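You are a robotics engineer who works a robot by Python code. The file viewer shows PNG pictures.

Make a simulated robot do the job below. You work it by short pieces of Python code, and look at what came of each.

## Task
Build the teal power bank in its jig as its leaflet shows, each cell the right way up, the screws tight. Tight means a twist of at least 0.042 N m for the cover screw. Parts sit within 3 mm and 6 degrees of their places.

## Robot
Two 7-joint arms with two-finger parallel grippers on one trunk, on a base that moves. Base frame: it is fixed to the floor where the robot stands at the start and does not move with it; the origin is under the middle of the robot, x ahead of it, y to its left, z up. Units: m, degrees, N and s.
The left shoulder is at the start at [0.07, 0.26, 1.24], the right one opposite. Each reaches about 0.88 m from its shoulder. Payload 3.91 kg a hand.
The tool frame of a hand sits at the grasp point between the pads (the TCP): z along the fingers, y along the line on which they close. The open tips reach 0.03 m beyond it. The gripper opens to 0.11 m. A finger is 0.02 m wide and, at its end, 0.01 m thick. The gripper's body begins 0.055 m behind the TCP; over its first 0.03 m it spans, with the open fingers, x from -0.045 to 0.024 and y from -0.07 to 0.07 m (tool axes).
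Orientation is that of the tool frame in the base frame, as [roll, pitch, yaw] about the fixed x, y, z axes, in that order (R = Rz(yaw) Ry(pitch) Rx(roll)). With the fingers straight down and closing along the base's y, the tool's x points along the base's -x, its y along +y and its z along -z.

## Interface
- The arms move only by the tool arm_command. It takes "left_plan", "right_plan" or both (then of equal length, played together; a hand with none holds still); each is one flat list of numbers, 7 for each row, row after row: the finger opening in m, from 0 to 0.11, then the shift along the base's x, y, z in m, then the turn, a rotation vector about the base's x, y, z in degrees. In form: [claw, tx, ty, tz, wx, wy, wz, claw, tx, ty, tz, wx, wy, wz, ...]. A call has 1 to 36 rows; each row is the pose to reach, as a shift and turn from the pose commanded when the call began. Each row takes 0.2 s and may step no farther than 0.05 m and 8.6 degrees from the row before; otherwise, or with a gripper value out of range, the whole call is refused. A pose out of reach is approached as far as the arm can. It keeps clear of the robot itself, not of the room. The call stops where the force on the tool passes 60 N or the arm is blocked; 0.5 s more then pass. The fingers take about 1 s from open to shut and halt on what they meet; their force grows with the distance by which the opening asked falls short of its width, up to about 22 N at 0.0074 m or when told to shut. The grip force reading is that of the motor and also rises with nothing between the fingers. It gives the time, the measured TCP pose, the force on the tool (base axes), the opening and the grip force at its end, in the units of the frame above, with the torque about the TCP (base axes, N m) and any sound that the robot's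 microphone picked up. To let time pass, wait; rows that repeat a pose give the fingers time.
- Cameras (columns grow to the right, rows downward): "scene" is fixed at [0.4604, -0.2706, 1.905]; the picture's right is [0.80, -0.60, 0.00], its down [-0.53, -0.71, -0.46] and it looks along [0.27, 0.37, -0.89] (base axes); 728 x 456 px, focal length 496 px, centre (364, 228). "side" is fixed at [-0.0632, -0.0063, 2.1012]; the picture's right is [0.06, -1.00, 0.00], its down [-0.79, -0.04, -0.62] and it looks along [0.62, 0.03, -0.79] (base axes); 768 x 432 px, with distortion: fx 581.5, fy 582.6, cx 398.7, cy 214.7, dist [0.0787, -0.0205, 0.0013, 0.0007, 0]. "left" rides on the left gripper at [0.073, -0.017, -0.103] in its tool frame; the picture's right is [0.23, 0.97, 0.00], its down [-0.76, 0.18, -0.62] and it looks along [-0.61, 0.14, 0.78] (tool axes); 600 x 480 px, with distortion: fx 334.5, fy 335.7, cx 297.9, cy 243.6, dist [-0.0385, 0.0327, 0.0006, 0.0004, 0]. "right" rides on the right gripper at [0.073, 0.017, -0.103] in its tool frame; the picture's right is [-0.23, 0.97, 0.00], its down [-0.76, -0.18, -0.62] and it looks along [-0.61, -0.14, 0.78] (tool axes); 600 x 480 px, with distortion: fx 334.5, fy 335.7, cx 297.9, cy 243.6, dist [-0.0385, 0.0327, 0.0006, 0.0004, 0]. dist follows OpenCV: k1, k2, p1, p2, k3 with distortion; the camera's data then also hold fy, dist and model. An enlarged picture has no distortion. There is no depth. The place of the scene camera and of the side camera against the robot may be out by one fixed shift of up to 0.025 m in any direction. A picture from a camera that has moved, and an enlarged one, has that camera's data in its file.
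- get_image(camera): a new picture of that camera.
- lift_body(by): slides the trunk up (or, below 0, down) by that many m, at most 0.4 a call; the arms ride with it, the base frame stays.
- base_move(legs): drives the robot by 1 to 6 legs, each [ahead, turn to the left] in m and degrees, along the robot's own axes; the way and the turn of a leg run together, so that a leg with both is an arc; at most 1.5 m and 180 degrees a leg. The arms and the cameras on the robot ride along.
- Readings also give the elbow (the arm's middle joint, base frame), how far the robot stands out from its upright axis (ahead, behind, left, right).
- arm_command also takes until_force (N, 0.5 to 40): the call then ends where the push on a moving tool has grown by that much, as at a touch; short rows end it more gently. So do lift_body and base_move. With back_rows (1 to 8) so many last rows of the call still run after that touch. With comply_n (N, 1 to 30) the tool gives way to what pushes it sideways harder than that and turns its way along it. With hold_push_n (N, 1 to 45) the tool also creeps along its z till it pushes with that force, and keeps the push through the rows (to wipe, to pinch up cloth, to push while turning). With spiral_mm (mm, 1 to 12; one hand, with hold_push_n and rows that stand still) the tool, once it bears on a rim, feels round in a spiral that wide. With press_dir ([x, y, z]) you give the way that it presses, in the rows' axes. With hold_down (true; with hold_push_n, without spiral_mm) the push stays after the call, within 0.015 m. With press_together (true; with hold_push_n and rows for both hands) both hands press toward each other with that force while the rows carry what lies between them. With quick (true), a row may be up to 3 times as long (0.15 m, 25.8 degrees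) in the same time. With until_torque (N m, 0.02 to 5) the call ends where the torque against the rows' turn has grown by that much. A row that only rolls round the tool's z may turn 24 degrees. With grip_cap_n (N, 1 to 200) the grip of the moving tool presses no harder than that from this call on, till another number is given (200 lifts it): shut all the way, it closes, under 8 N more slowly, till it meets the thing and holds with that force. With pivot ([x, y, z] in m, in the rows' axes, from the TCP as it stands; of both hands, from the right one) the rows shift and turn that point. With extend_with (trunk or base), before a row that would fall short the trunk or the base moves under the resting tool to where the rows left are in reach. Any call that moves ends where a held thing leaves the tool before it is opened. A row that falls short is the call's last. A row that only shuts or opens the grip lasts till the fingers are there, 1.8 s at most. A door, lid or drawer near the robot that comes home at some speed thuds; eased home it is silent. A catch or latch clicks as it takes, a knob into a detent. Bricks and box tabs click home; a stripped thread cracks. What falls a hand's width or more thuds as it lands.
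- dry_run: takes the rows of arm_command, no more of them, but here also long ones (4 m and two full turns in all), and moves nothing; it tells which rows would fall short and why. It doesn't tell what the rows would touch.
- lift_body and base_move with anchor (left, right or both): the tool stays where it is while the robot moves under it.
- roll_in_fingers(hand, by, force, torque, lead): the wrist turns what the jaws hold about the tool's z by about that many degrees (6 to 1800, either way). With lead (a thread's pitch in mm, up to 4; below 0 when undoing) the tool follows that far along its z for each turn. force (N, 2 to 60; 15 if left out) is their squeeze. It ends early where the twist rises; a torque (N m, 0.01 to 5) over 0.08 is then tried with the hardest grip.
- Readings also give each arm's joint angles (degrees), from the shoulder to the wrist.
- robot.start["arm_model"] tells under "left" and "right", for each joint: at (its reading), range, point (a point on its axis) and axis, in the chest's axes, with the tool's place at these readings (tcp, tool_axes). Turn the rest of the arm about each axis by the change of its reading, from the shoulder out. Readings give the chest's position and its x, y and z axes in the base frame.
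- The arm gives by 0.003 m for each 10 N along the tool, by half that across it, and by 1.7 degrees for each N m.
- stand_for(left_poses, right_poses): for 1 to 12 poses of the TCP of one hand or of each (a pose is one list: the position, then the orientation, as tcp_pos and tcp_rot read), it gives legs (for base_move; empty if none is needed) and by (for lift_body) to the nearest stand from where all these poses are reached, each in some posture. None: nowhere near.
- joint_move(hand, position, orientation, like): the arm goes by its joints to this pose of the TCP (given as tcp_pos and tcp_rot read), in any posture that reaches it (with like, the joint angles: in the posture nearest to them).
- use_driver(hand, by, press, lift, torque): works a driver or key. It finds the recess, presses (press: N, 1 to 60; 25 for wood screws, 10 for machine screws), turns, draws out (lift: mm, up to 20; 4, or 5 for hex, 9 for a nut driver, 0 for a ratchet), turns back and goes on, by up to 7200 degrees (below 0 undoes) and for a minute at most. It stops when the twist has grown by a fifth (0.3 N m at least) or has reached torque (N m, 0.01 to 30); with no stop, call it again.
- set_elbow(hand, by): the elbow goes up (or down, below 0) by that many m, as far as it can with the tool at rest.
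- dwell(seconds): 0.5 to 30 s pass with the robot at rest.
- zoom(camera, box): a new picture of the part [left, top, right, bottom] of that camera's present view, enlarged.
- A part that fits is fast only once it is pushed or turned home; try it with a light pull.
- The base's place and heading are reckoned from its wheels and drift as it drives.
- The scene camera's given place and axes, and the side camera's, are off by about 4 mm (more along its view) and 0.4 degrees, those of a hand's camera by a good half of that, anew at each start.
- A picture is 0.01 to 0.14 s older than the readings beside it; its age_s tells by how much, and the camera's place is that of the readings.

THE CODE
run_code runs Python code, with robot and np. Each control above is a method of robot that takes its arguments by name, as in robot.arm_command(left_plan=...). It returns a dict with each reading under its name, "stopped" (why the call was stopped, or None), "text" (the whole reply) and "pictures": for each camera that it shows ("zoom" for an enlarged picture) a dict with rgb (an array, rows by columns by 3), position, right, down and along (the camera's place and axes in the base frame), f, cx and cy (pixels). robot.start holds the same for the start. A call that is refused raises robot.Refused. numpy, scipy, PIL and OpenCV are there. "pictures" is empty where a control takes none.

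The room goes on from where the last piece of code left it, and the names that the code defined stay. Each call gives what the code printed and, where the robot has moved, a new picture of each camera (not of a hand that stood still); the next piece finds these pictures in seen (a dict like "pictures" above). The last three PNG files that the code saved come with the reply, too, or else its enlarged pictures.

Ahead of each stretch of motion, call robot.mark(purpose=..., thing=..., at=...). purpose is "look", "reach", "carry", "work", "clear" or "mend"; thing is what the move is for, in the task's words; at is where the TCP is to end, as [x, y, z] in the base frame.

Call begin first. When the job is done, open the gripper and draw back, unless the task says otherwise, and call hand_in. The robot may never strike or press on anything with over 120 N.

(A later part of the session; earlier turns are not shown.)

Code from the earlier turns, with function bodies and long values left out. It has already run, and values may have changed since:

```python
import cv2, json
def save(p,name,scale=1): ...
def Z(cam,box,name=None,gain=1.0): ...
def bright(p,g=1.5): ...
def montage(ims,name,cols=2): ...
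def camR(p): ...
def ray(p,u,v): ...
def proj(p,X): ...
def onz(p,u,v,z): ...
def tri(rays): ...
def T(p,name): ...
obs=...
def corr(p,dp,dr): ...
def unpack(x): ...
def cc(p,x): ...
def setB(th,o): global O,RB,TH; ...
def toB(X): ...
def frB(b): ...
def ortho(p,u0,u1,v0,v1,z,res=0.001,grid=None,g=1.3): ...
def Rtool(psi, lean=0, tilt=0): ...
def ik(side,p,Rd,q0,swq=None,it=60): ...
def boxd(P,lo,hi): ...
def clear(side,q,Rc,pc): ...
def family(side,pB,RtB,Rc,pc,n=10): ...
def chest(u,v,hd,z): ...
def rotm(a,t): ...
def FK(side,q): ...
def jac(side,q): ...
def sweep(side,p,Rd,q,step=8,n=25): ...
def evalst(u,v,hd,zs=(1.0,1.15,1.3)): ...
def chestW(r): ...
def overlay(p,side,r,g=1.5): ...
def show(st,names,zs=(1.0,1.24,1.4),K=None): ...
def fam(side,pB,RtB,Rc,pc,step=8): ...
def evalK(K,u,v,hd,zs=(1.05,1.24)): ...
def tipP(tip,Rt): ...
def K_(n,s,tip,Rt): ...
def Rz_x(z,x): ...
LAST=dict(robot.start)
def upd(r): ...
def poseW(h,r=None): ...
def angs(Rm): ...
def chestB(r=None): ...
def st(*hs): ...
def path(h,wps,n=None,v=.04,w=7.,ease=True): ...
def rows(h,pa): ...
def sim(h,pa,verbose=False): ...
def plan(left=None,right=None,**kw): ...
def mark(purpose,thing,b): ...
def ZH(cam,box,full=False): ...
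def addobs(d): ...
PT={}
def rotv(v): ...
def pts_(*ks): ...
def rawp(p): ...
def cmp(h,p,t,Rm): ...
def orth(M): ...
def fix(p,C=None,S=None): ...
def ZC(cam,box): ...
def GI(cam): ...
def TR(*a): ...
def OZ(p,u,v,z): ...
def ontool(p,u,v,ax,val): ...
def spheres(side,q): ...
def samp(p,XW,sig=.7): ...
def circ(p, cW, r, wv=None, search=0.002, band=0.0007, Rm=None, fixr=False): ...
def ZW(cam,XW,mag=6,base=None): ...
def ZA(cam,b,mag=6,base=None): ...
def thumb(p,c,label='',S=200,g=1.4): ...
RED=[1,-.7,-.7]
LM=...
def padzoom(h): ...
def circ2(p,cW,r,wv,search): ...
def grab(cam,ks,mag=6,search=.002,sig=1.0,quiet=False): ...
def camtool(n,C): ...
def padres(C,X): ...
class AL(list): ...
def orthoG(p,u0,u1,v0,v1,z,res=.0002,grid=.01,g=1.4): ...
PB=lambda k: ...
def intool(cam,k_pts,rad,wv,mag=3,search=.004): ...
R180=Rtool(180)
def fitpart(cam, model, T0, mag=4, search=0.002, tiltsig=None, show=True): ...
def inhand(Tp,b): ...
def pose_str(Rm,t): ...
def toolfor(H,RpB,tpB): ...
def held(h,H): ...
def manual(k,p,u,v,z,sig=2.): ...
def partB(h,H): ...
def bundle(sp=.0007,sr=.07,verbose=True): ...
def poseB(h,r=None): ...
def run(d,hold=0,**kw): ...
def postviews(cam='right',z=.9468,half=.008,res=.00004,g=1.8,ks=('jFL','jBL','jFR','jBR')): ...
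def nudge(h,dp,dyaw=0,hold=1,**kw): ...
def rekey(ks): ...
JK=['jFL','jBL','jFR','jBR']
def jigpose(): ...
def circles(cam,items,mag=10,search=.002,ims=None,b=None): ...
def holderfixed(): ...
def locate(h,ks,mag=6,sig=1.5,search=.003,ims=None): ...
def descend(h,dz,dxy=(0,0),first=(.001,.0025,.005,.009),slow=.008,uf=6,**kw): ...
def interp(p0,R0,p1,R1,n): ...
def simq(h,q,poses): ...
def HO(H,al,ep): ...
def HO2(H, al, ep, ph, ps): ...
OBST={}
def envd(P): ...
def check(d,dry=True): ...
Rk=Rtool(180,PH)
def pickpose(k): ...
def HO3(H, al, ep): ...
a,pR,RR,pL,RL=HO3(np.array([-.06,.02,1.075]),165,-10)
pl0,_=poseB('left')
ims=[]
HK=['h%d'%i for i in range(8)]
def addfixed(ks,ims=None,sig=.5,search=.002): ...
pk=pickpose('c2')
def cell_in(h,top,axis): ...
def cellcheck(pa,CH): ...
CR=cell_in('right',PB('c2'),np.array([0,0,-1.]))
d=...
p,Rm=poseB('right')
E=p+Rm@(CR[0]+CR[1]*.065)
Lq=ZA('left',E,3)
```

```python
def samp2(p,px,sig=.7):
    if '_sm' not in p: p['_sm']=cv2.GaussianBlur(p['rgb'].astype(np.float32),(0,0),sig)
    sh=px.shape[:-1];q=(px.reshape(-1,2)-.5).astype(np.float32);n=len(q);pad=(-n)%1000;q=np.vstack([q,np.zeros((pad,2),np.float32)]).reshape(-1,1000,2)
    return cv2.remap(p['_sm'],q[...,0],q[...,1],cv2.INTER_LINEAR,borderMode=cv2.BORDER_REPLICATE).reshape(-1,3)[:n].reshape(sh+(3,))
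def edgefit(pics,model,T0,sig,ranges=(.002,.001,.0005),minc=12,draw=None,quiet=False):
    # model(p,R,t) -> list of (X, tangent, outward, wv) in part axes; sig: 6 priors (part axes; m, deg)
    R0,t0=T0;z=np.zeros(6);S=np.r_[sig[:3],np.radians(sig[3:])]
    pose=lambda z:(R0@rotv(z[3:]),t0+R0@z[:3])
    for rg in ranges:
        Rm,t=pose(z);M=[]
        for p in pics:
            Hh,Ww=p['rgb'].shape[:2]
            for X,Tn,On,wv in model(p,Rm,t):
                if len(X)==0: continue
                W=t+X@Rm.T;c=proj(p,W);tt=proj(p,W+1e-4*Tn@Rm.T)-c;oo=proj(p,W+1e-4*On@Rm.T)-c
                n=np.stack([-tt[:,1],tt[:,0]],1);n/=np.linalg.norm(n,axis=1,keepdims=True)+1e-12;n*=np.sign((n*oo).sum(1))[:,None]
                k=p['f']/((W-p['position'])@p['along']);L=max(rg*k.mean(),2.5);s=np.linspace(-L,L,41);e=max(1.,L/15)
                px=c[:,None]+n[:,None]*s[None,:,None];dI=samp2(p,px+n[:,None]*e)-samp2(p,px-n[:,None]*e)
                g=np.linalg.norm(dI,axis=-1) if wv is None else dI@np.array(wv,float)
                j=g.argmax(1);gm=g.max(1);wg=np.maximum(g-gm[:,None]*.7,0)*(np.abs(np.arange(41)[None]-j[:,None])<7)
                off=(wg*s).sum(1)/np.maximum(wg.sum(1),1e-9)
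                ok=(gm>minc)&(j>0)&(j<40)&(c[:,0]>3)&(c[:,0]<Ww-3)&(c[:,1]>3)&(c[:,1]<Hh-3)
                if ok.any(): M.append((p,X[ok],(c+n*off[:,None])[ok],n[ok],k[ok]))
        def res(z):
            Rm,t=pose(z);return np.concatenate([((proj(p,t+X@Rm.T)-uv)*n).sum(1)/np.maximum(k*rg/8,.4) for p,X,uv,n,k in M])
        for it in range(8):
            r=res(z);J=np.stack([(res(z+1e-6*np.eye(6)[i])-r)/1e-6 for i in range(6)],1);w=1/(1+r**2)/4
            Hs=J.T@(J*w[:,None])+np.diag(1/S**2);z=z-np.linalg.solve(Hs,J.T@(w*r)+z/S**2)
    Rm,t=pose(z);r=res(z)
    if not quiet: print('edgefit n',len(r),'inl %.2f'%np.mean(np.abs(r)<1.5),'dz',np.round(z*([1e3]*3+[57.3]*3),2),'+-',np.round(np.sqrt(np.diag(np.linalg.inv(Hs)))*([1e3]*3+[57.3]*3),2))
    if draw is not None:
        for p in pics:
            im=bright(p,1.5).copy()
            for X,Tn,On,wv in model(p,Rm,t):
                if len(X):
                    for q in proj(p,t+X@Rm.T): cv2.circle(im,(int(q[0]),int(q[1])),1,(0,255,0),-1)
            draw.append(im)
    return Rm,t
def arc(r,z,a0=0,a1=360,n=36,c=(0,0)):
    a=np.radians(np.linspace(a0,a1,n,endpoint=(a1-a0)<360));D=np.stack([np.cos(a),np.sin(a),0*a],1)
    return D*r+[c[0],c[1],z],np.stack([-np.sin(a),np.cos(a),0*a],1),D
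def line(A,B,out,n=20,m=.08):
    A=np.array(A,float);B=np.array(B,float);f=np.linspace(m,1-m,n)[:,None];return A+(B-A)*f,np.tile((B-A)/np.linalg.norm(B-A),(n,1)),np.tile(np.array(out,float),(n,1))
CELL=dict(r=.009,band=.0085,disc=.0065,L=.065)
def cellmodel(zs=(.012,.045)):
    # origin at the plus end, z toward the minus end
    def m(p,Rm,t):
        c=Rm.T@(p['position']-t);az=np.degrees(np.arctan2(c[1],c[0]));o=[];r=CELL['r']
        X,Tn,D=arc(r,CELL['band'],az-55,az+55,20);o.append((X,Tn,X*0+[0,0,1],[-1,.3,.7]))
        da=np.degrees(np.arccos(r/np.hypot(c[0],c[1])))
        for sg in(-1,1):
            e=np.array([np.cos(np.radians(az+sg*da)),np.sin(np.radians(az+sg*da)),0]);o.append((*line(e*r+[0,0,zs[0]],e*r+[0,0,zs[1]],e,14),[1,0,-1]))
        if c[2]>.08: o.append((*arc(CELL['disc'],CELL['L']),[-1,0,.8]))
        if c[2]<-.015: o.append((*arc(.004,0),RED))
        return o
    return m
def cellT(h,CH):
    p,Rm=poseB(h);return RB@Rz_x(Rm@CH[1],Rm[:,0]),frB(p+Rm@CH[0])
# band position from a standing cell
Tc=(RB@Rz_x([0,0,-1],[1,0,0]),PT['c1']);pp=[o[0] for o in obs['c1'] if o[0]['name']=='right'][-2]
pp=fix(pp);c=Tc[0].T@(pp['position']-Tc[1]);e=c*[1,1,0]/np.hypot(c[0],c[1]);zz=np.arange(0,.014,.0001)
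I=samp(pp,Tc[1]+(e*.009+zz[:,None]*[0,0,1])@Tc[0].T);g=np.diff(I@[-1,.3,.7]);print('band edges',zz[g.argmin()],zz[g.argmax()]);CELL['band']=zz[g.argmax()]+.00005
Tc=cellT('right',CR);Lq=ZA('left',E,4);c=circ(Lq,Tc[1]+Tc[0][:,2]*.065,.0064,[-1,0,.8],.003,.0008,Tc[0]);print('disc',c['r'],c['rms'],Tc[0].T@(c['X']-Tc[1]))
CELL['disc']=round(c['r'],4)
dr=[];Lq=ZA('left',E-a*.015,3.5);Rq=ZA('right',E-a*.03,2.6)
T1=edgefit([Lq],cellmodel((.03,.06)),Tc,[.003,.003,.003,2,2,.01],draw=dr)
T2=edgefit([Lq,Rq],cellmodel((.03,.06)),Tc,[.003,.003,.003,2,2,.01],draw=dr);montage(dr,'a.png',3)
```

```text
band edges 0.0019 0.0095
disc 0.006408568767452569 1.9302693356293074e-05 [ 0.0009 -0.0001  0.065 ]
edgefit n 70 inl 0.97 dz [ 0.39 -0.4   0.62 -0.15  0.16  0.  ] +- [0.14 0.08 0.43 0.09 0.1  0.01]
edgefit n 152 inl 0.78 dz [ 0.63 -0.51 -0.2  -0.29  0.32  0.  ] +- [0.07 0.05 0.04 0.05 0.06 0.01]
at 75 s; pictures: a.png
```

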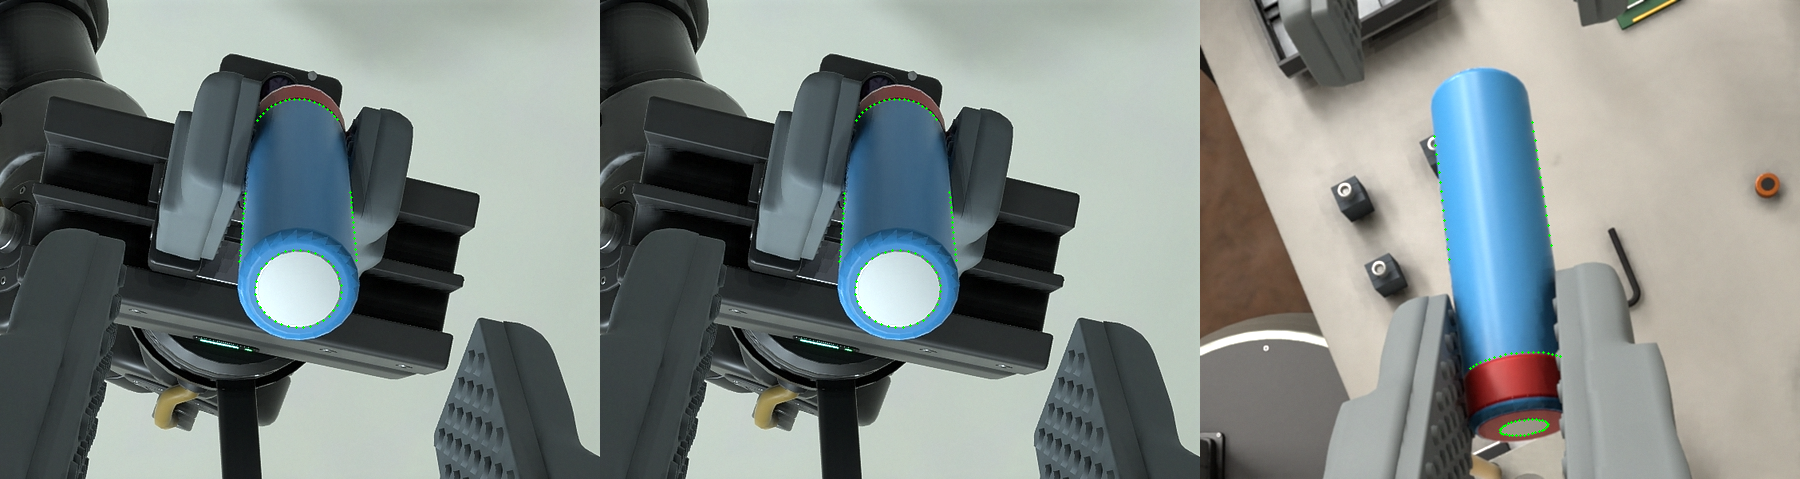

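```python
def takeover(T1):
    ax=RB.T@T1[0][:,2];pe=toB(T1[1]);tg=pe+ax*(.065+.012);Rl=Rz_x(-ax,RL[:,0])
    mark('reach','cell',tg)
    r=run({'left':path('left',[(tg,Rl,.032,.015)])+[(tg,Rl,.02),(tg,Rl,.006)]},hold=2);st()
    p,Rm=poseB('right');mark('clear','cell',p)
    if LAST['left_grip_force']>15 and .015<LAST['left_width']<.02:
        r=run({'right':[(p,Rm,.034)]},hold=1)
    return cell_in('left',pe,ax)
def fitheld(h,CH,zs,dr=None,mag=3.2,sig=[.002,.002,.002,2,2,.01]):
    Tc=cellT(h,CH);q=ZW(h,Tc[1]+Tc[0][:,2]*.0325,mag);Tn=edgefit([q],cellmodel(zs),Tc,sig,draw=dr)
    t,Rm=q['toolc'];o=(Rm.T@(Tn[1]-t),Rm.T@Tn[0][:,2]);print('in hand: plus end',np.round(o[0]*1e3,2),'axis',o[1]);return o
CL=takeover(T1);st()
dr=[];CL=fitheld('left',CL,(.012,.04),dr);montage(dr,'a.png',1)
```

```text
left tcp [-102.3   32.5 1068.7] tip [ -73.7   24.8 1073.7] psi/lean/tilt [164.98  99.5   -0.01] w 0.0171 g 22.1 F [0.6, 0.6, 0.3] M [0.01, 0.01, 0.03] 
   q [93.4, 55.6, -96.2, 134.1, 13.2, 3.1, 89.6] clr 0.057 shelf:elbow
right tcp [ -25.5   12.3 1095.3] tip [ -45.7   17.7 1073.8] psi/lean/tilt [165.04 -44.1   -0.1 ] w 0.0171 g 21.8 F [-0.4, -1.8, 0.0] M [-0.02, 0.04, 0.02] 
   q [122.7, 28.0, -87.2, 106.2, -45.9, 37.8, -79.7] clr 0.050 wall:elbow
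   t 77.3 stopped None chest [-0.206 -0.39   1.029]
left tcp [-102.5   32.3 1068.8] tip [ -73.9   24.6 1073.8] psi/lean/tilt [164.88  99.5   -0.  ] w 0.0171 g 22.6 F [-0.6, -0.5, -0.6] M [0.03, -0.02, 0.03] 
   q [93.4, 55.5, -96.2, 134.1, 13.3, 3.1, 89.5] clr 0.057 shelf:elbow
right tcp [ -25.6   12.4 1095.2] tip [ -45.7   17.9 1073.6] psi/lean/tilt [165.04 -44.1   -0.1 ] w 0.0341 g 0.0 F [-0.8, 0.8, -0.7] M [0.03, 0.02, -0.03] 
   q [122.7, 27.9, -87.2, 106.1, -45.9, 37.8, -79.8] clr 0.051 wall:elbow
   t 78.1 stopped None chest [-0.206 -0.39   1.029]
edgefit n 77 inl 0.99 dz [-0.88  1.31  0.16  0.14 -0.12  0.  ] +- [0.12 0.06 0.33 0.06 0.11 0.01]
in hand: plus end [-0.31  0.04 77.61] axis [-0.0016 -0.0011 -1.    ]
at 78 s; pictures: scene, right, left, side, a.png
```

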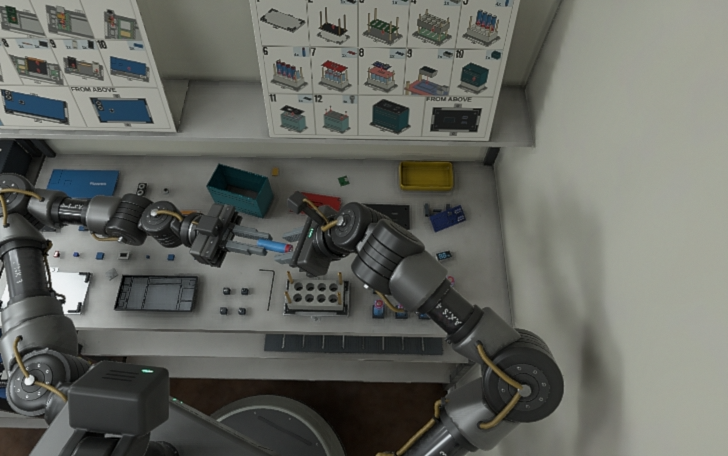

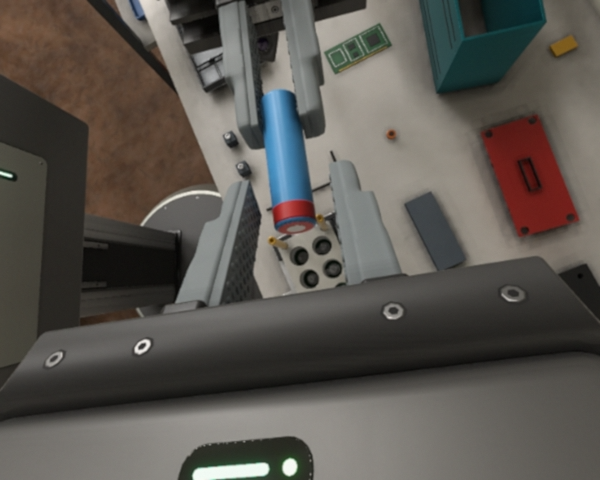

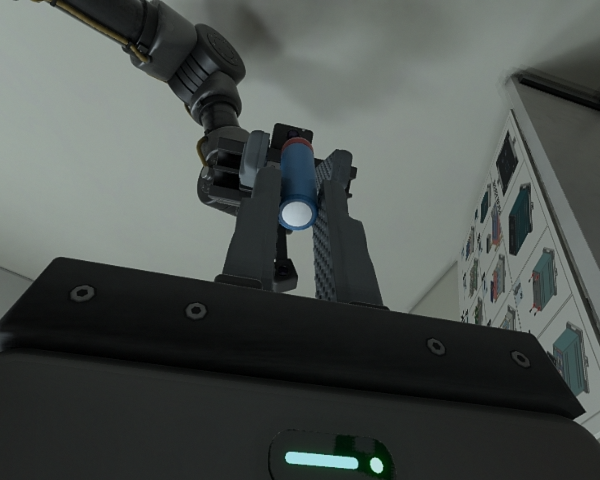

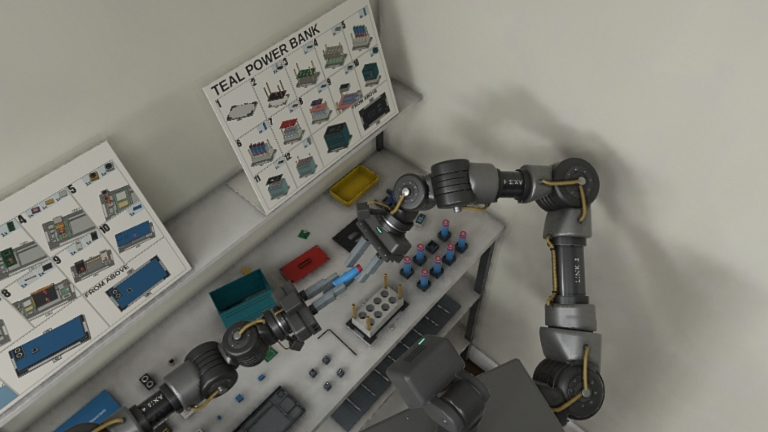

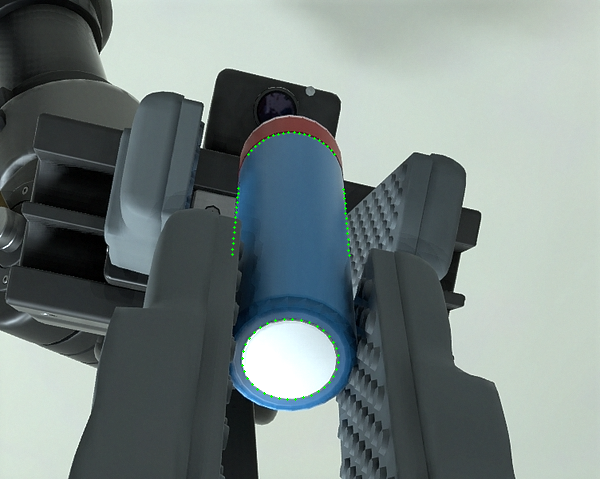

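```python
def cellpose(CH,pt,Rref,flip=True):
    # tool pose that puts the cell's lower end at pt, upright
    ax=Rref@CH[1];want=np.array([0,0,1. if flip else -1.]);v=np.cross(ax,want);Rt=rotv(v)@Rref
    low=CH[0] if flip else CH[0]+CH[1]*.065
    return np.array(pt)-Rt@low,Rt
def to_hole(hk,nxt):
    tp,Rt=cellpose(CL,PB(hk)*[1,1,0]+[0,0,.8945],R180)
    pl,Rl=poseB('left');pr,Rr=poseB('right')
    L_=[(pl+[-.005,0,0],Rl,None,.004),([-.075,.025,1.065],Rtool(170,60)),(tp+[-.01,0,.085],Rtool(180,8)),(tp+[0,0,.06],Rt),(tp+[0,0,.02],Rt,None,.025),(tp,Rt,None,.01)]
    R_=[(pr-a*.03+[0,0,.01],Rr,None,.025),([.16,0,1.09],Rtool(175,-15)),(nxt[0],nxt[1],nxt[2])]
    d=plan(left=L_,right=R_,w=7.5);check(d);cellcheck(d['left'][:-7],CL);return d
d=to_hole('h3',(pickpose('c3')+[.02,0,.06],Rtool(180,25),.034))
```

```text
sim left 20 rows, worst (0.049, 'shelf:elbow', 4) end q [ 135.  -11. -115.   86.  -57.   46.  125.] unreached []
sim right 20 rows, worst (0.037, 'wall:elbow', 2) end q [ 138.   11. -141.   93.  -71.   27. -140.] unreached []
arms (0.019, 'j6', 'j5', 19)
dry: every row is in reach
cell clearance (np.float64(0.039), 'jBR', 12)
at 78 s; pictures: scene, side
```

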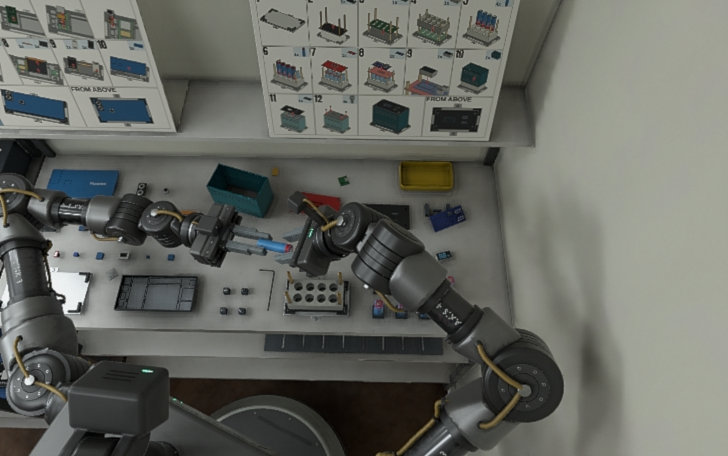

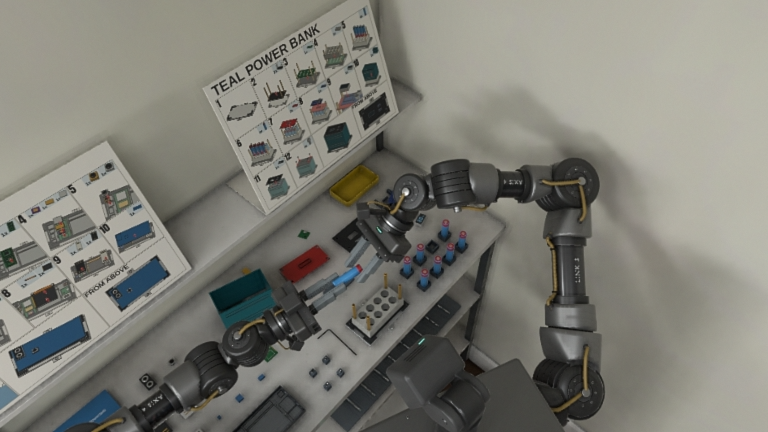

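```python
d=to_hole('h3',(pickpose('c3')+[.02,0,.06],Rtool(180,12),.034))
mark('carry','cell',[.038,.012,.94])
r=run(d,hold=1);st()
ims=[];locate('left',['h0','h1','h4','h5','h6','h7','h2'],4,1.5,.003,ims);st('left')
dr=[];CL=fitheld('left',CL,(.012,.04),dr)
p,Rm=poseB('left');print('plus end',(p+Rm@CL[0])*1e3,'axis',Rm@CL[1],'hole',PB('h3')*1e3)
montage(ims,'a.png',8);montage(dr,'b.png',1)
```

```text
sim left 20 rows, worst (0.049, 'shelf:elbow', 4) end q [ 135.  -11. -115.   86.  -57.   46.  125.] unreached []
sim right 20 rows, worst (0.037, 'wall:elbow', 2) end q [ 137.   17. -140.   89.  -68.   36. -145.] unreached []
arms (0.03, 'motor', 'cam', 15)
dry: every row is in reach
cell clearance (np.float64(0.039), 'jBR', 12)
left tcp [ 37.6  10.6 972. ] tip [ 37.7  10.6 942. ] psi/lean/tilt [179.88   0.2    0.  ] w 0.0171 g 22.4 F [-0.2, -0.4, -0.1] M [0.02, -0.02, -0.02] 
   q [135.3, -10.6, -115.4, 86.7, -56.5, 46.0, 124.8] clr 0.077 jFR:body
right tcp [291.3  23.9 978.1] tip [297.5  24.  948.7] psi/lean/tilt [-179.95   12.1    -0.29] w 0.0341 g 0.2 F [-0.4, -0.1, -0.5] M [0.04, -0.03, 0.03] 
   q [136.8, 17.1, -139.1, 88.7, -68.9, 35.1, -145.5] clr 0.090 wall:motor
   t 82.7 stopped None chest [-0.206 -0.391  1.029]
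located by 5 of 7
left tcp [ 37.1  11.3 971.9] tip [ 37.2  11.4 941.9] psi/lean/tilt [179.88   0.19  -0.01] w 0.0171 g 22.4 F [-0.2, -0.4, -0.1] M [0.02, -0.02, -0.02] 
   q [135.3, -10.6, -115.4, 86.7, -56.5, 46.0, 124.8] clr 0.077 jFR:body
   t 82.7 stopped None chest [-0.206 -0.391  1.029]
edgefit n 77 inl 0.94 dz [ 0.25  0.06  0.54 -0.05  0.24 -0.  ] +- [0.12 0.06 0.34 0.06 0.11 0.01]
in hand: plus end [-0.03 -0.01 77.08] axis [ 0.0022 -0.0021 -1.    ]
plus end [ 37.4076  11.3572 894.868 ] axis [-0.0056 -0.0023  1.    ] hole [ 37.9479  11.7093 890.1958]
at 83 s; pictures: scene, right, left, side, a.png, b.png
```

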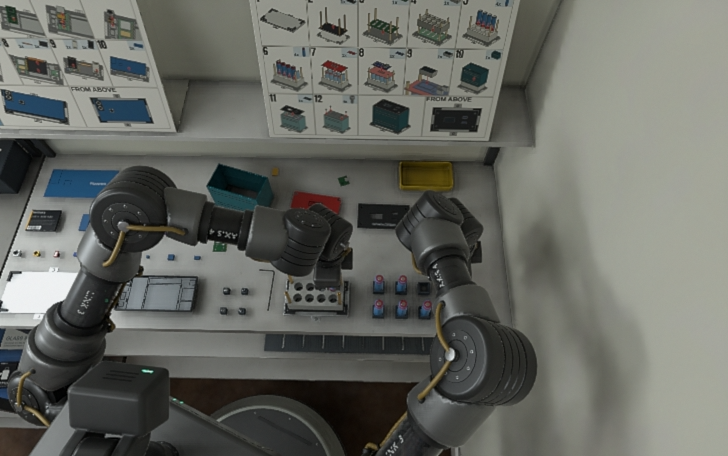

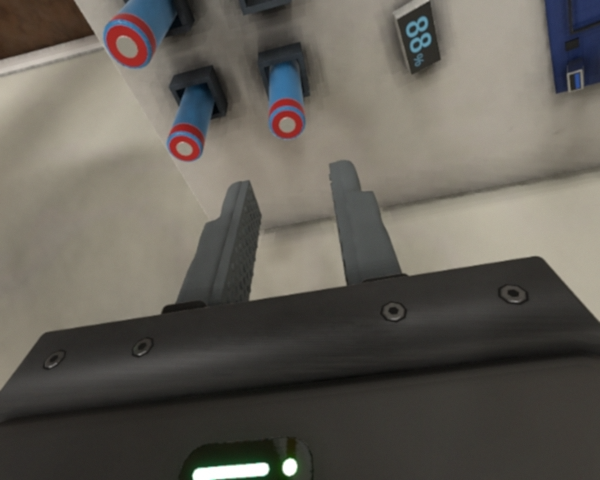

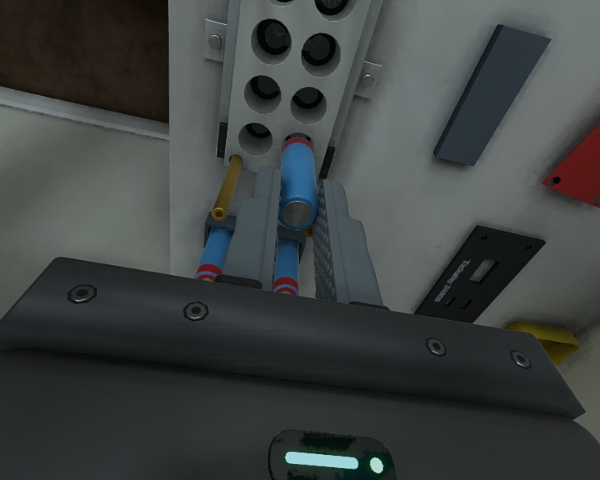

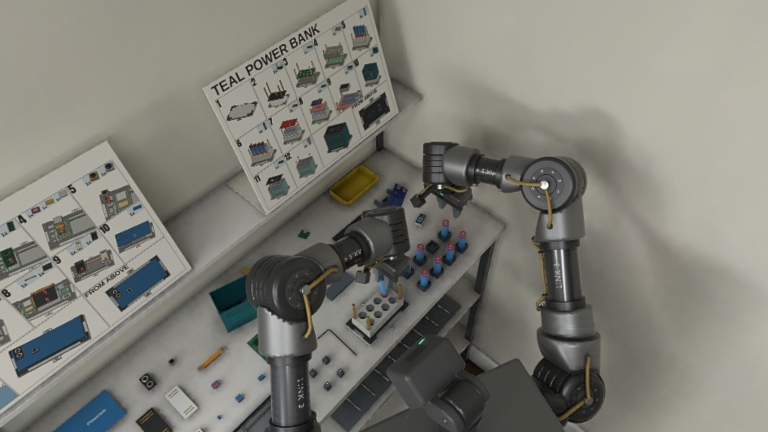

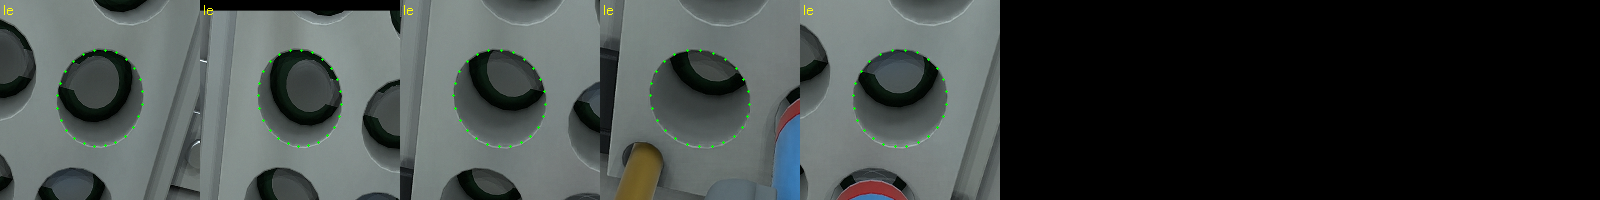

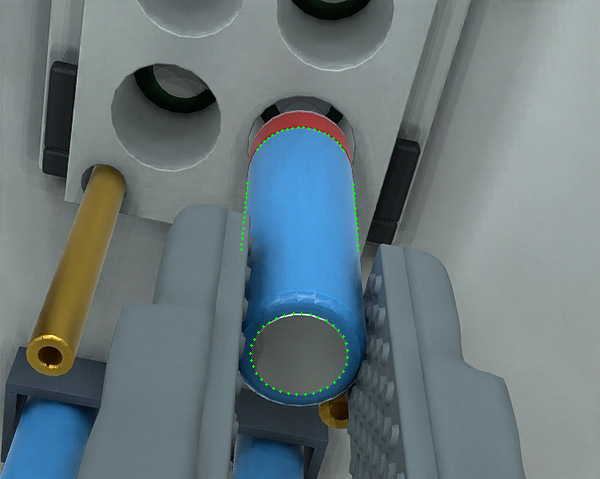

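```python
def insert(h,CH,hk,zend,flip=True):
    p,Rm=poseB(h);low=p+Rm@(CH[0] if flip else CH[0]+CH[1]*.065);e=(PB(hk)-low)*1e3;print('offset',np.round(e,2))
    r=descend(h,low[2]-zend,e[:2],first=(.0008,.003,.006,.01),slow=.006,uf=5);st(h)
    p,Rm=poseB(h);low=p+Rm@(CH[0] if flip else CH[0]+CH[1]*.065);print('lower end',np.round(low*1e3,1));return low
low=insert('left',CL,'h3',.859)
```

```text
offset [ 0.54  0.35 -4.67]
STOPPED: stopped in row 13 (left hand): the force on the tool changed by as much as was asked; the commanded pose now l
left tcp [ 37.9  11.6 940.8] tip [ 38.   11.6 910.8] psi/lean/tilt [179.88   0.1    0.  ] w 0.0171 g 21.8 F [-0.3, 0.8, 0.7] M [0.04, 0.04, -0.02] 
   q [132.5, -11.1, -116.4, 88.5, -54.6, 42.2, 126.8] clr 0.046 jFR:body
   t 85.7 stopped stopped in row 13 (left hand): the force on the tool changed by as much as was asked; the commanded pose now lies on the row's line, as far along as the tool got chest [-0.206 -0.392  1.029]
lower end [ 38.1  11.6 863.7]
at 86 s; pictures: scene, left, side
```

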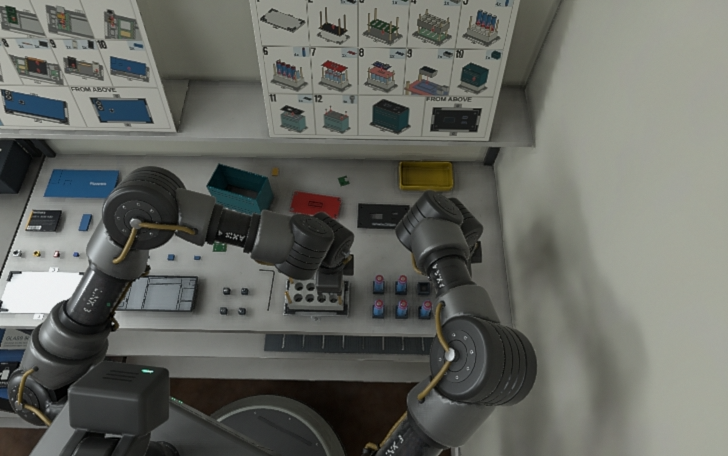

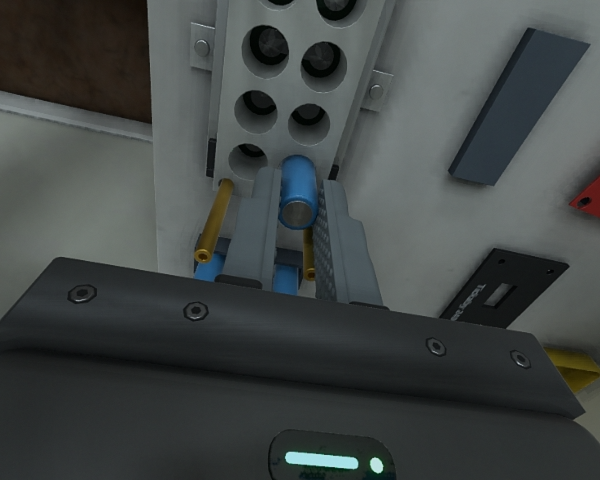

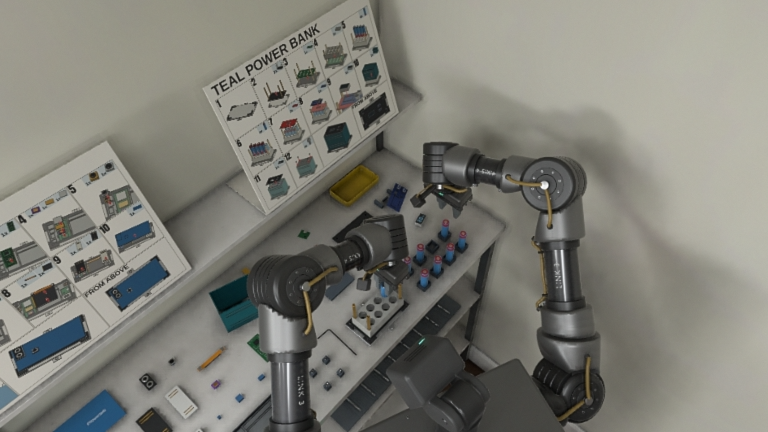

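```python
def release_and_pick(ck):
    p,Rm=poseB('left');mark('clear','cell',p+[0,0,.05])
    run({'left':[(p,Rm,.03),(p,Rm,.032),(p+[0,0,.012],Rm,.032),(p+[0,0,.035],Rm,.032)]})
    p,Rm=poseB('left');pk=pickpose(ck);pr,Rr=poseB('right')
    mark('reach','cell',pk)
    d=plan(left=[(p+[0,0,.035],Rm),([-.04,.02,1.05],Rtool(175,35)),(pL,RL,.034)],
           right=[(pr,Rr,None,1),(pk+[.004,0,.052],Rtool(180,30),.034,.01),(pk+[0,0,.03],Rk,.034,.012),(pk,Rk,.034,.008)],w=7.5)
    check(d,False);run(d);run({'right':[(pk,Rk,.02),(pk,Rk,.006)]},hold=2);st()
def deliver(ck,others):
    global CR
    if others: locate('right',others,4,1.5,.003)
    CR=cell_in('right',PB(ck),np.array([0,0,-1.]));CR=(CR[0]*[1,0,1],CR[1]);print(CR);OBST.pop(ck,None)
    pl,Rl=poseB('left');ax=-Rl[:,2];pe=pl-ax*(.065+.012)
    Rr=rotv(np.cross(RR@CR[1],ax))@RR;tp=pe-Rr@CR[0]
    p,Rm=poseB('right');mark('carry','cell',tp)
    d=plan(right=[(p+[0,0,.025],Rm,None,.02),(p+[0,0,.075],Rm),([.17,.02,1.06],Rtool(177,10)),(tp-ax*.05,Rr),(tp,Rr,None,.018)],w=7.5);check(d,False);cellcheck(d['right'],CR)
    run(d);st()
def handover(dr):
    global CL
    Tc=cellT('right',CR);q=ZW('left',Tc[1]+Tc[0][:,2]*.04,3.2)
    T1=edgefit([q],cellmodel((.012,.045)),Tc,[.003,.003,.003,2,2,.01],ranges=(.003,.0015,.0006),draw=dr)
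    ax=RB.T@T1[0][:,2];pe=toB(T1[1]);tg=pe+ax*(.065+.012);Rl=Rz_x(-ax,RL[:,0]);print('left correction',np.round((tg-poseB('left')[0])*1e3,1))
    assert np.linalg.norm(tg-poseB('left')[0])<.005
    mark('reach','cell',tg);run({'left':[(tg,Rl,.026),(tg,Rl,.006)]},hold=2)
    assert LAST['left_grip_force']>15 and .015<LAST['left_width']<.02
    p,Rm=poseB('right');mark('clear','cell',p);run({'right':[(p,Rm,.034)]},hold=1)
    CL=fitheld('left',(np.array([0,0,.077]),np.array([0,0,-1.])),(.012,.04),dr)
locate('right',['c3','c6','c7'],4,1.5,.003)
release_and_pick('c3')
```

```text
located by 3 of 3
sim left 16 rows, worst (0.045, 'shelf:elbow', 10) end q [ 92.  56. -95. 134.  13.   3.  89.] unreached []
sim right 16 rows, worst (0.028, 'c0:cam', 15) end q [ 131.    5. -141.  100.  -73.   15. -127.] unreached []
arms (0.05, 'j6', 'j5', 0)
left tcp [-101.5   31.2 1066.5] tip [ -72.9   23.7 1071.6] psi/lean/tilt [165.26  99.8   -0.05] w 0.033 g 0.0 F [-0.4, -0.1, 0.2] M [-0.02, 0.0, 0.0] 
   q [91.6, 55.5, -94.3, 134.4, 12.5, 2.5, 89.2] clr 0.059 shelf:elbow
right tcp [271.   26.2 919.5] tip [288.6  26.2 895.2] psi/lean/tilt [-179.97   36.      0.07] w 0.017 g 21.9 F [-0.1, 0.0, 0.0] M [0.01, 0.0, 0.0] 
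   q [131.3, 5.1, -140.4, 100.2, -73.4, 15.2, -126.7] clr 0.029 c0:cam
   t 92.4 stopped None chest [-0.207 -0.392  1.029]
at 92 s; pictures: scene, right, left, side, 533_zoom.png, 534_zoom.png, 535_zoom.png
```

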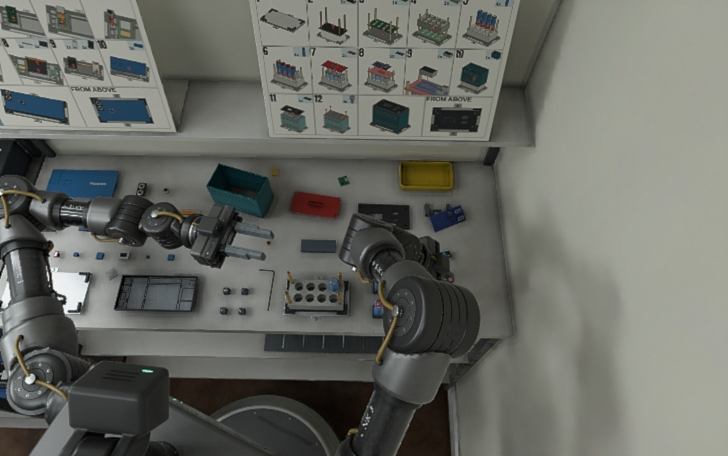

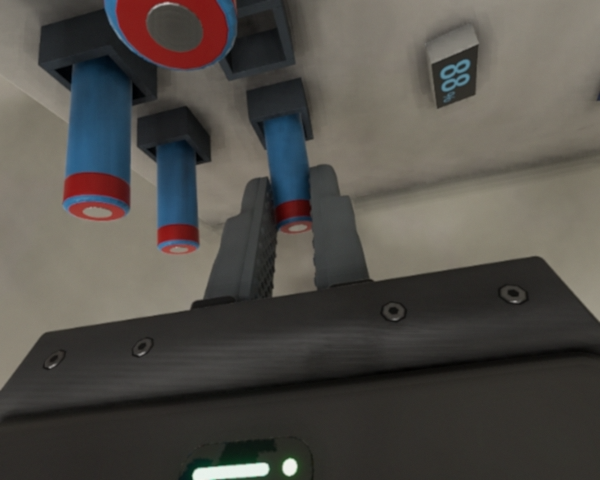

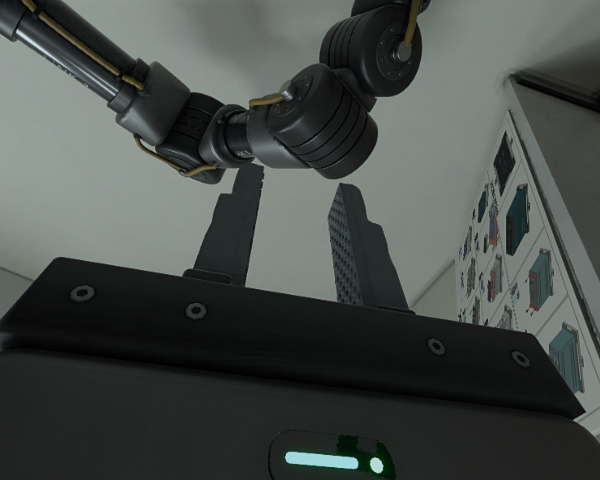

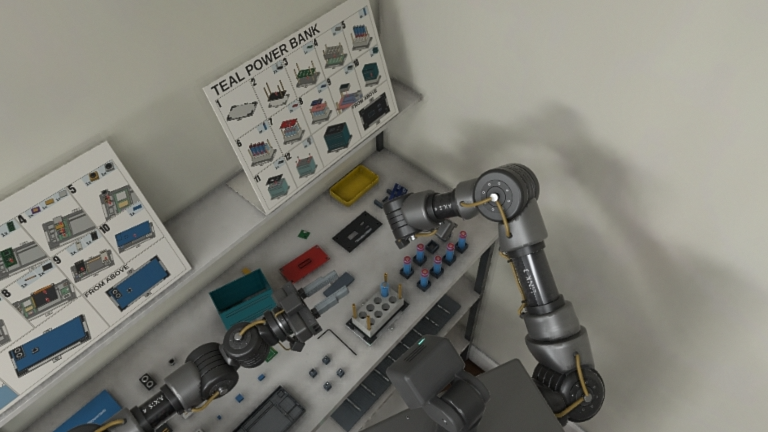

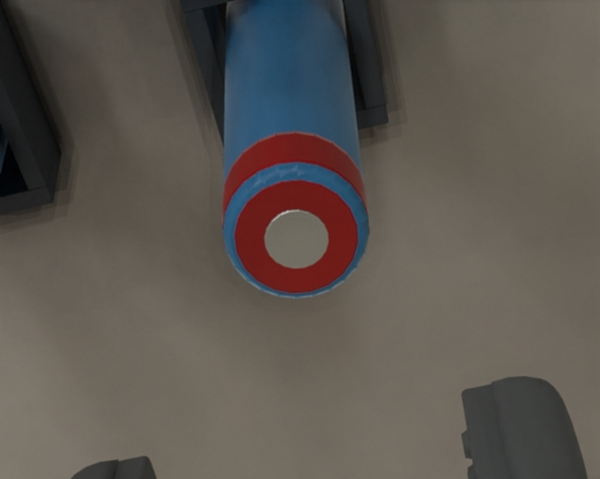

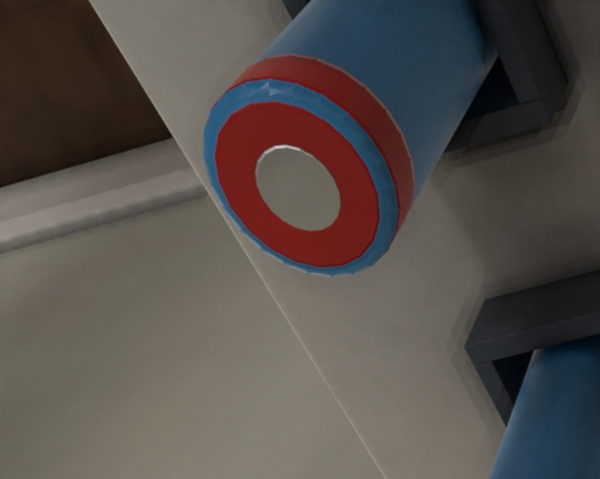

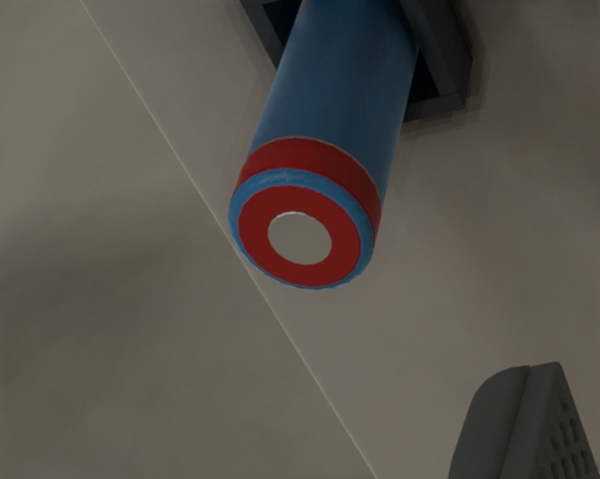

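```python
def celltop(hk,flip,ims=None):
    X=frB(PB(hk)*[1,1,0]+[0,0,.927]);it=(X,.0064,[-1,0,.8]) if flip else (X,.004,RED)
    o=[circles(cam,[it],10,.003,ims)[0] for cam in('scene','side')]
    if all(o): Y=toB(tri([ray(p,*c['uv']) for p,c in o])[0]);print(hk,'top',np.round(Y*1e3,1),'off',np.round((Y-PB(hk))[:2]*1e3,1));return Y
    print(hk,'not seen by both',[None if x is None else np.round(toB(x[1]['X'])*1e3,1) for x in o])
celltop('h3',True)
deliver('c3',['c6','c7'])
dr=[];handover(dr);montage(dr,'a.png',2);st()
```

```text
h3 top [ 39.6  12.2 927.2] off [1.7 0.5]
located by 2 of 2
(array([-0.0092, -0.    ,  0.0132]), array([0.5877, 0.0014, 0.8091]))
sim right 18 rows, worst (0.028, 'wall:elbow', 13) end q [121.  28. -85. 106. -48.  38. -81.] unreached []
arms (0.173, 'body', 'body', 17)
cell clearance (np.float64(0.034), 'c7', 0)
left tcp [-102.2   30.9 1066.4] tip [ -73.6   23.5 1071.6] psi/lean/tilt [165.36  99.8   -0.05] w 0.033 g 0.0 F [-0.1, 0.5, -0.2] M [-0.01, -0.01, -0.03] 
   q [91.8, 55.6, -94.5, 134.5, 12.6, 2.4, 89.3] clr 0.060 shelf:elbow
right tcp [ -24.1   10.9 1096.7] tip [ -44.3   16.3 1075.2] psi/lean/tilt [165.14 -44.1   -0.1 ] w 0.017 g 21.7 F [-0.4, -0.1, 0.3] M [-0.02, 0.0, -0.02] 
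   q [122.6, 28.3, -86.9, 106.3, -46.2, 38.0, -79.9] clr 0.049 wall:elbow
   t 96.5 stopped None chest [-0.207 -0.392  1.029]
edgefit n 74 inl 0.95 dz [-0.31 -1.07  0.6   0.31  0.33  0.  ] +- [0.13 0.07 0.38 0.08 0.12 0.01]
left correction [ 1.3 -1.   1.2]
edgefit n 73 inl 0.97 dz [ 0.08 -0.57 -1.65 -0.32 -0.1   0.  ] +- [0.12 0.06 0.34 0.06 0.11 0.01]
in hand: plus end [ 0.27  0.3  78.38] axis [-0.0028 -0.0056 -1.    ]
left tcp [-100.5   30.4 1067.7] tip [ -72.    22.7 1072.7] psi/lean/tilt [164.86  99.6   -0.05] w 0.0173 g 22.0 F [-0.1, -0.4, -0.2] M [0.02, 0.01, 0.01] 
   q [91.9, 55.3, -94.4, 134.2, 12.4, 2.9, 89.6] clr 0.059 shelf:elbow
right tcp [ -23.9   10.8 1096.8] tip [ -44.    16.2 1075.2] psi/lean/tilt [165.11 -44.1   -0.05] w 0.0343 g 0.1 F [0.7, 0.8, -0.6] M [0.01, -0.02, -0.03] 
   q [122.6, 28.3, -86.9, 106.2, -46.2, 38.1, -80.0] clr 0.049 wall:elbow
   t 98.5 stopped None chest [-0.207 -0.392  1.029]
at 99 s; pictures: scene, right, left, side, a.png
```

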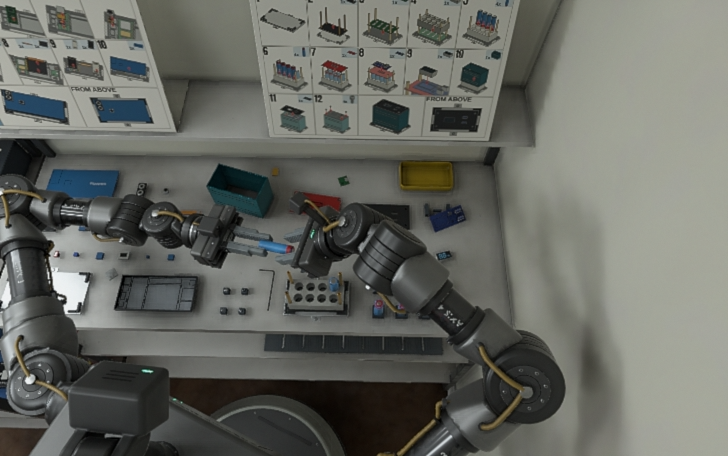

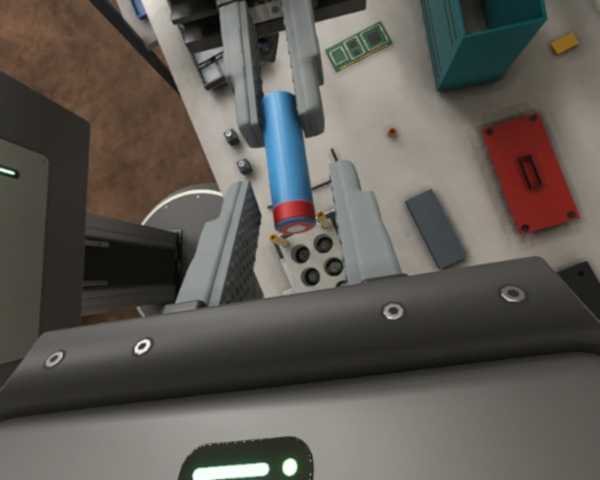

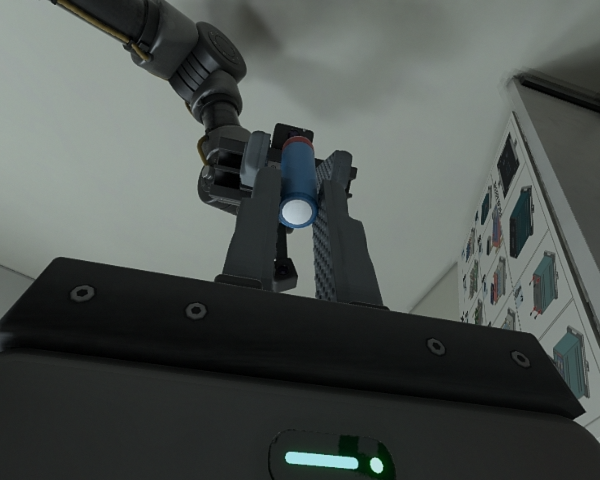

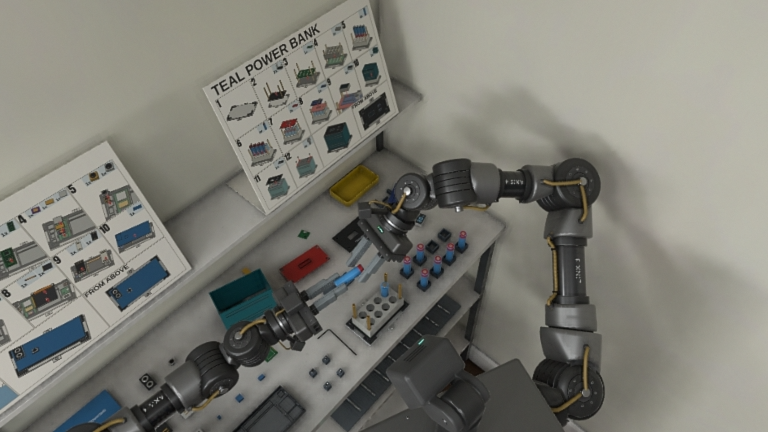

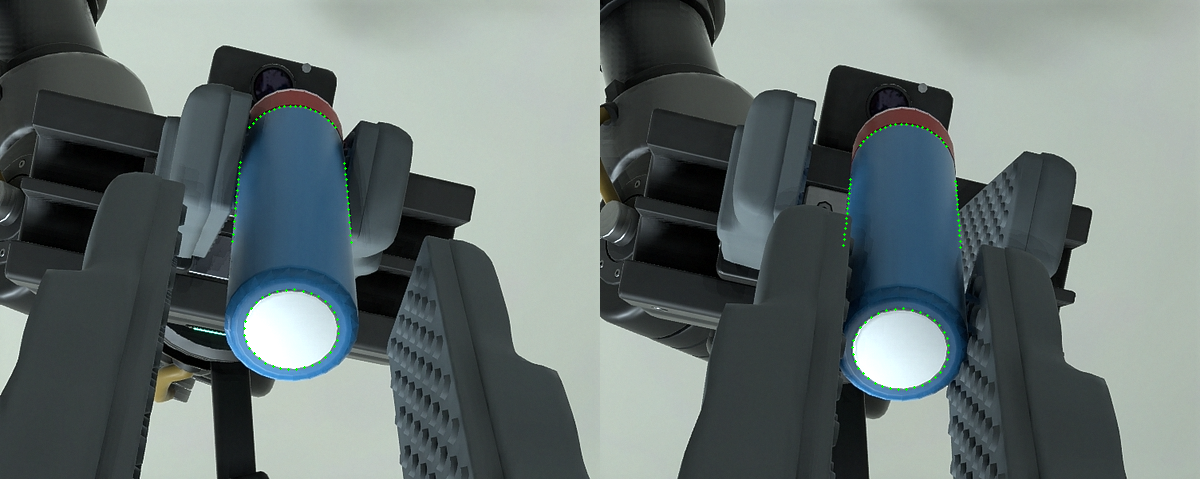

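```python
OBST['in3']=(PB('h3')*[1,1,0]+[-.009,-.009,.85],PB('h3')*[1,1,0]+[.009,.009,.927])
def place_flipped(hk,nxt,see):
    global CL
    d=to_hole(hk,nxt);mark('carry','cell',PB(hk)*[1,1,0]+[0,0,.94])
    run(d,hold=1);locate('left',see,4,1.5,.003)
    dr=[];CL=fitheld('left',CL,(.012,.04),dr);montage(dr,'b.png',1)
    low=insert('left',CL,hk,.859);OBST['in'+hk]=(PB(hk)*[1,1,0]+[-.009,-.009,.85],PB(hk)*[1,1,0]+[.009,.009,.927]);return low
low=place_flipped('h2',(pickpose('c7')+[.015,0,.06],Rtool(180,15),.034),['h0','h1','h4','h5','h6'])
```

```text
sim left 20 rows, worst (0.048, 'shelf:elbow', 5) end q [ 135.   -7. -113.   92.  -58.   44.  125.] unreached []
sim right 20 rows, worst (0.037, 'wall:elbow', 2) end q [ 142.   23. -137.  103.  -71.   30. -139.] unreached []
arms (0.045, 'motor', 'cam', 15)
dry: every row is in reach
cell clearance (np.float64(0.05), 'jBR', 12)
located by 5 of 5
edgefit n 78 inl 0.95 dz [ 0.54  0.28  0.75  0.12  0.12 -0.  ] +- [0.11 0.06 0.33 0.06 0.11 0.01]
in hand: plus end [ 0.67  0.03 77.63] axis [ 0.001  -0.0036 -1.    ]
offset [ 1.82 -0.5  -3.66]
STOPPED: stopped in row 13 (left hand): the force on the tool changed by as much as was asked; the commanded pose now l
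left tcp [ 13.2  12.1 941.4] tip [ 13.4  12.1 911.4] psi/lean/tilt [179.78   0.4    0.1 ] w 0.0173 g 21.5 F [-0.9, 0.5, 1.1] M [0.01, 0.03, 0.02] 
   q [131.9, -6.8, -113.6, 94.2, -56.9, 39.3, 127.6] clr 0.048 jFR:body
   t 106.3 stopped stopped in row 13 (left hand): the force on the tool changed by as much as was asked; the commanded pose now lies on the row's line, as far along as the tool got chest [-0.206 -0.392  1.029]
lower end [ 13.1  12.  863.7]
at 106 s; pictures: scene, right, left, side, b.png
```

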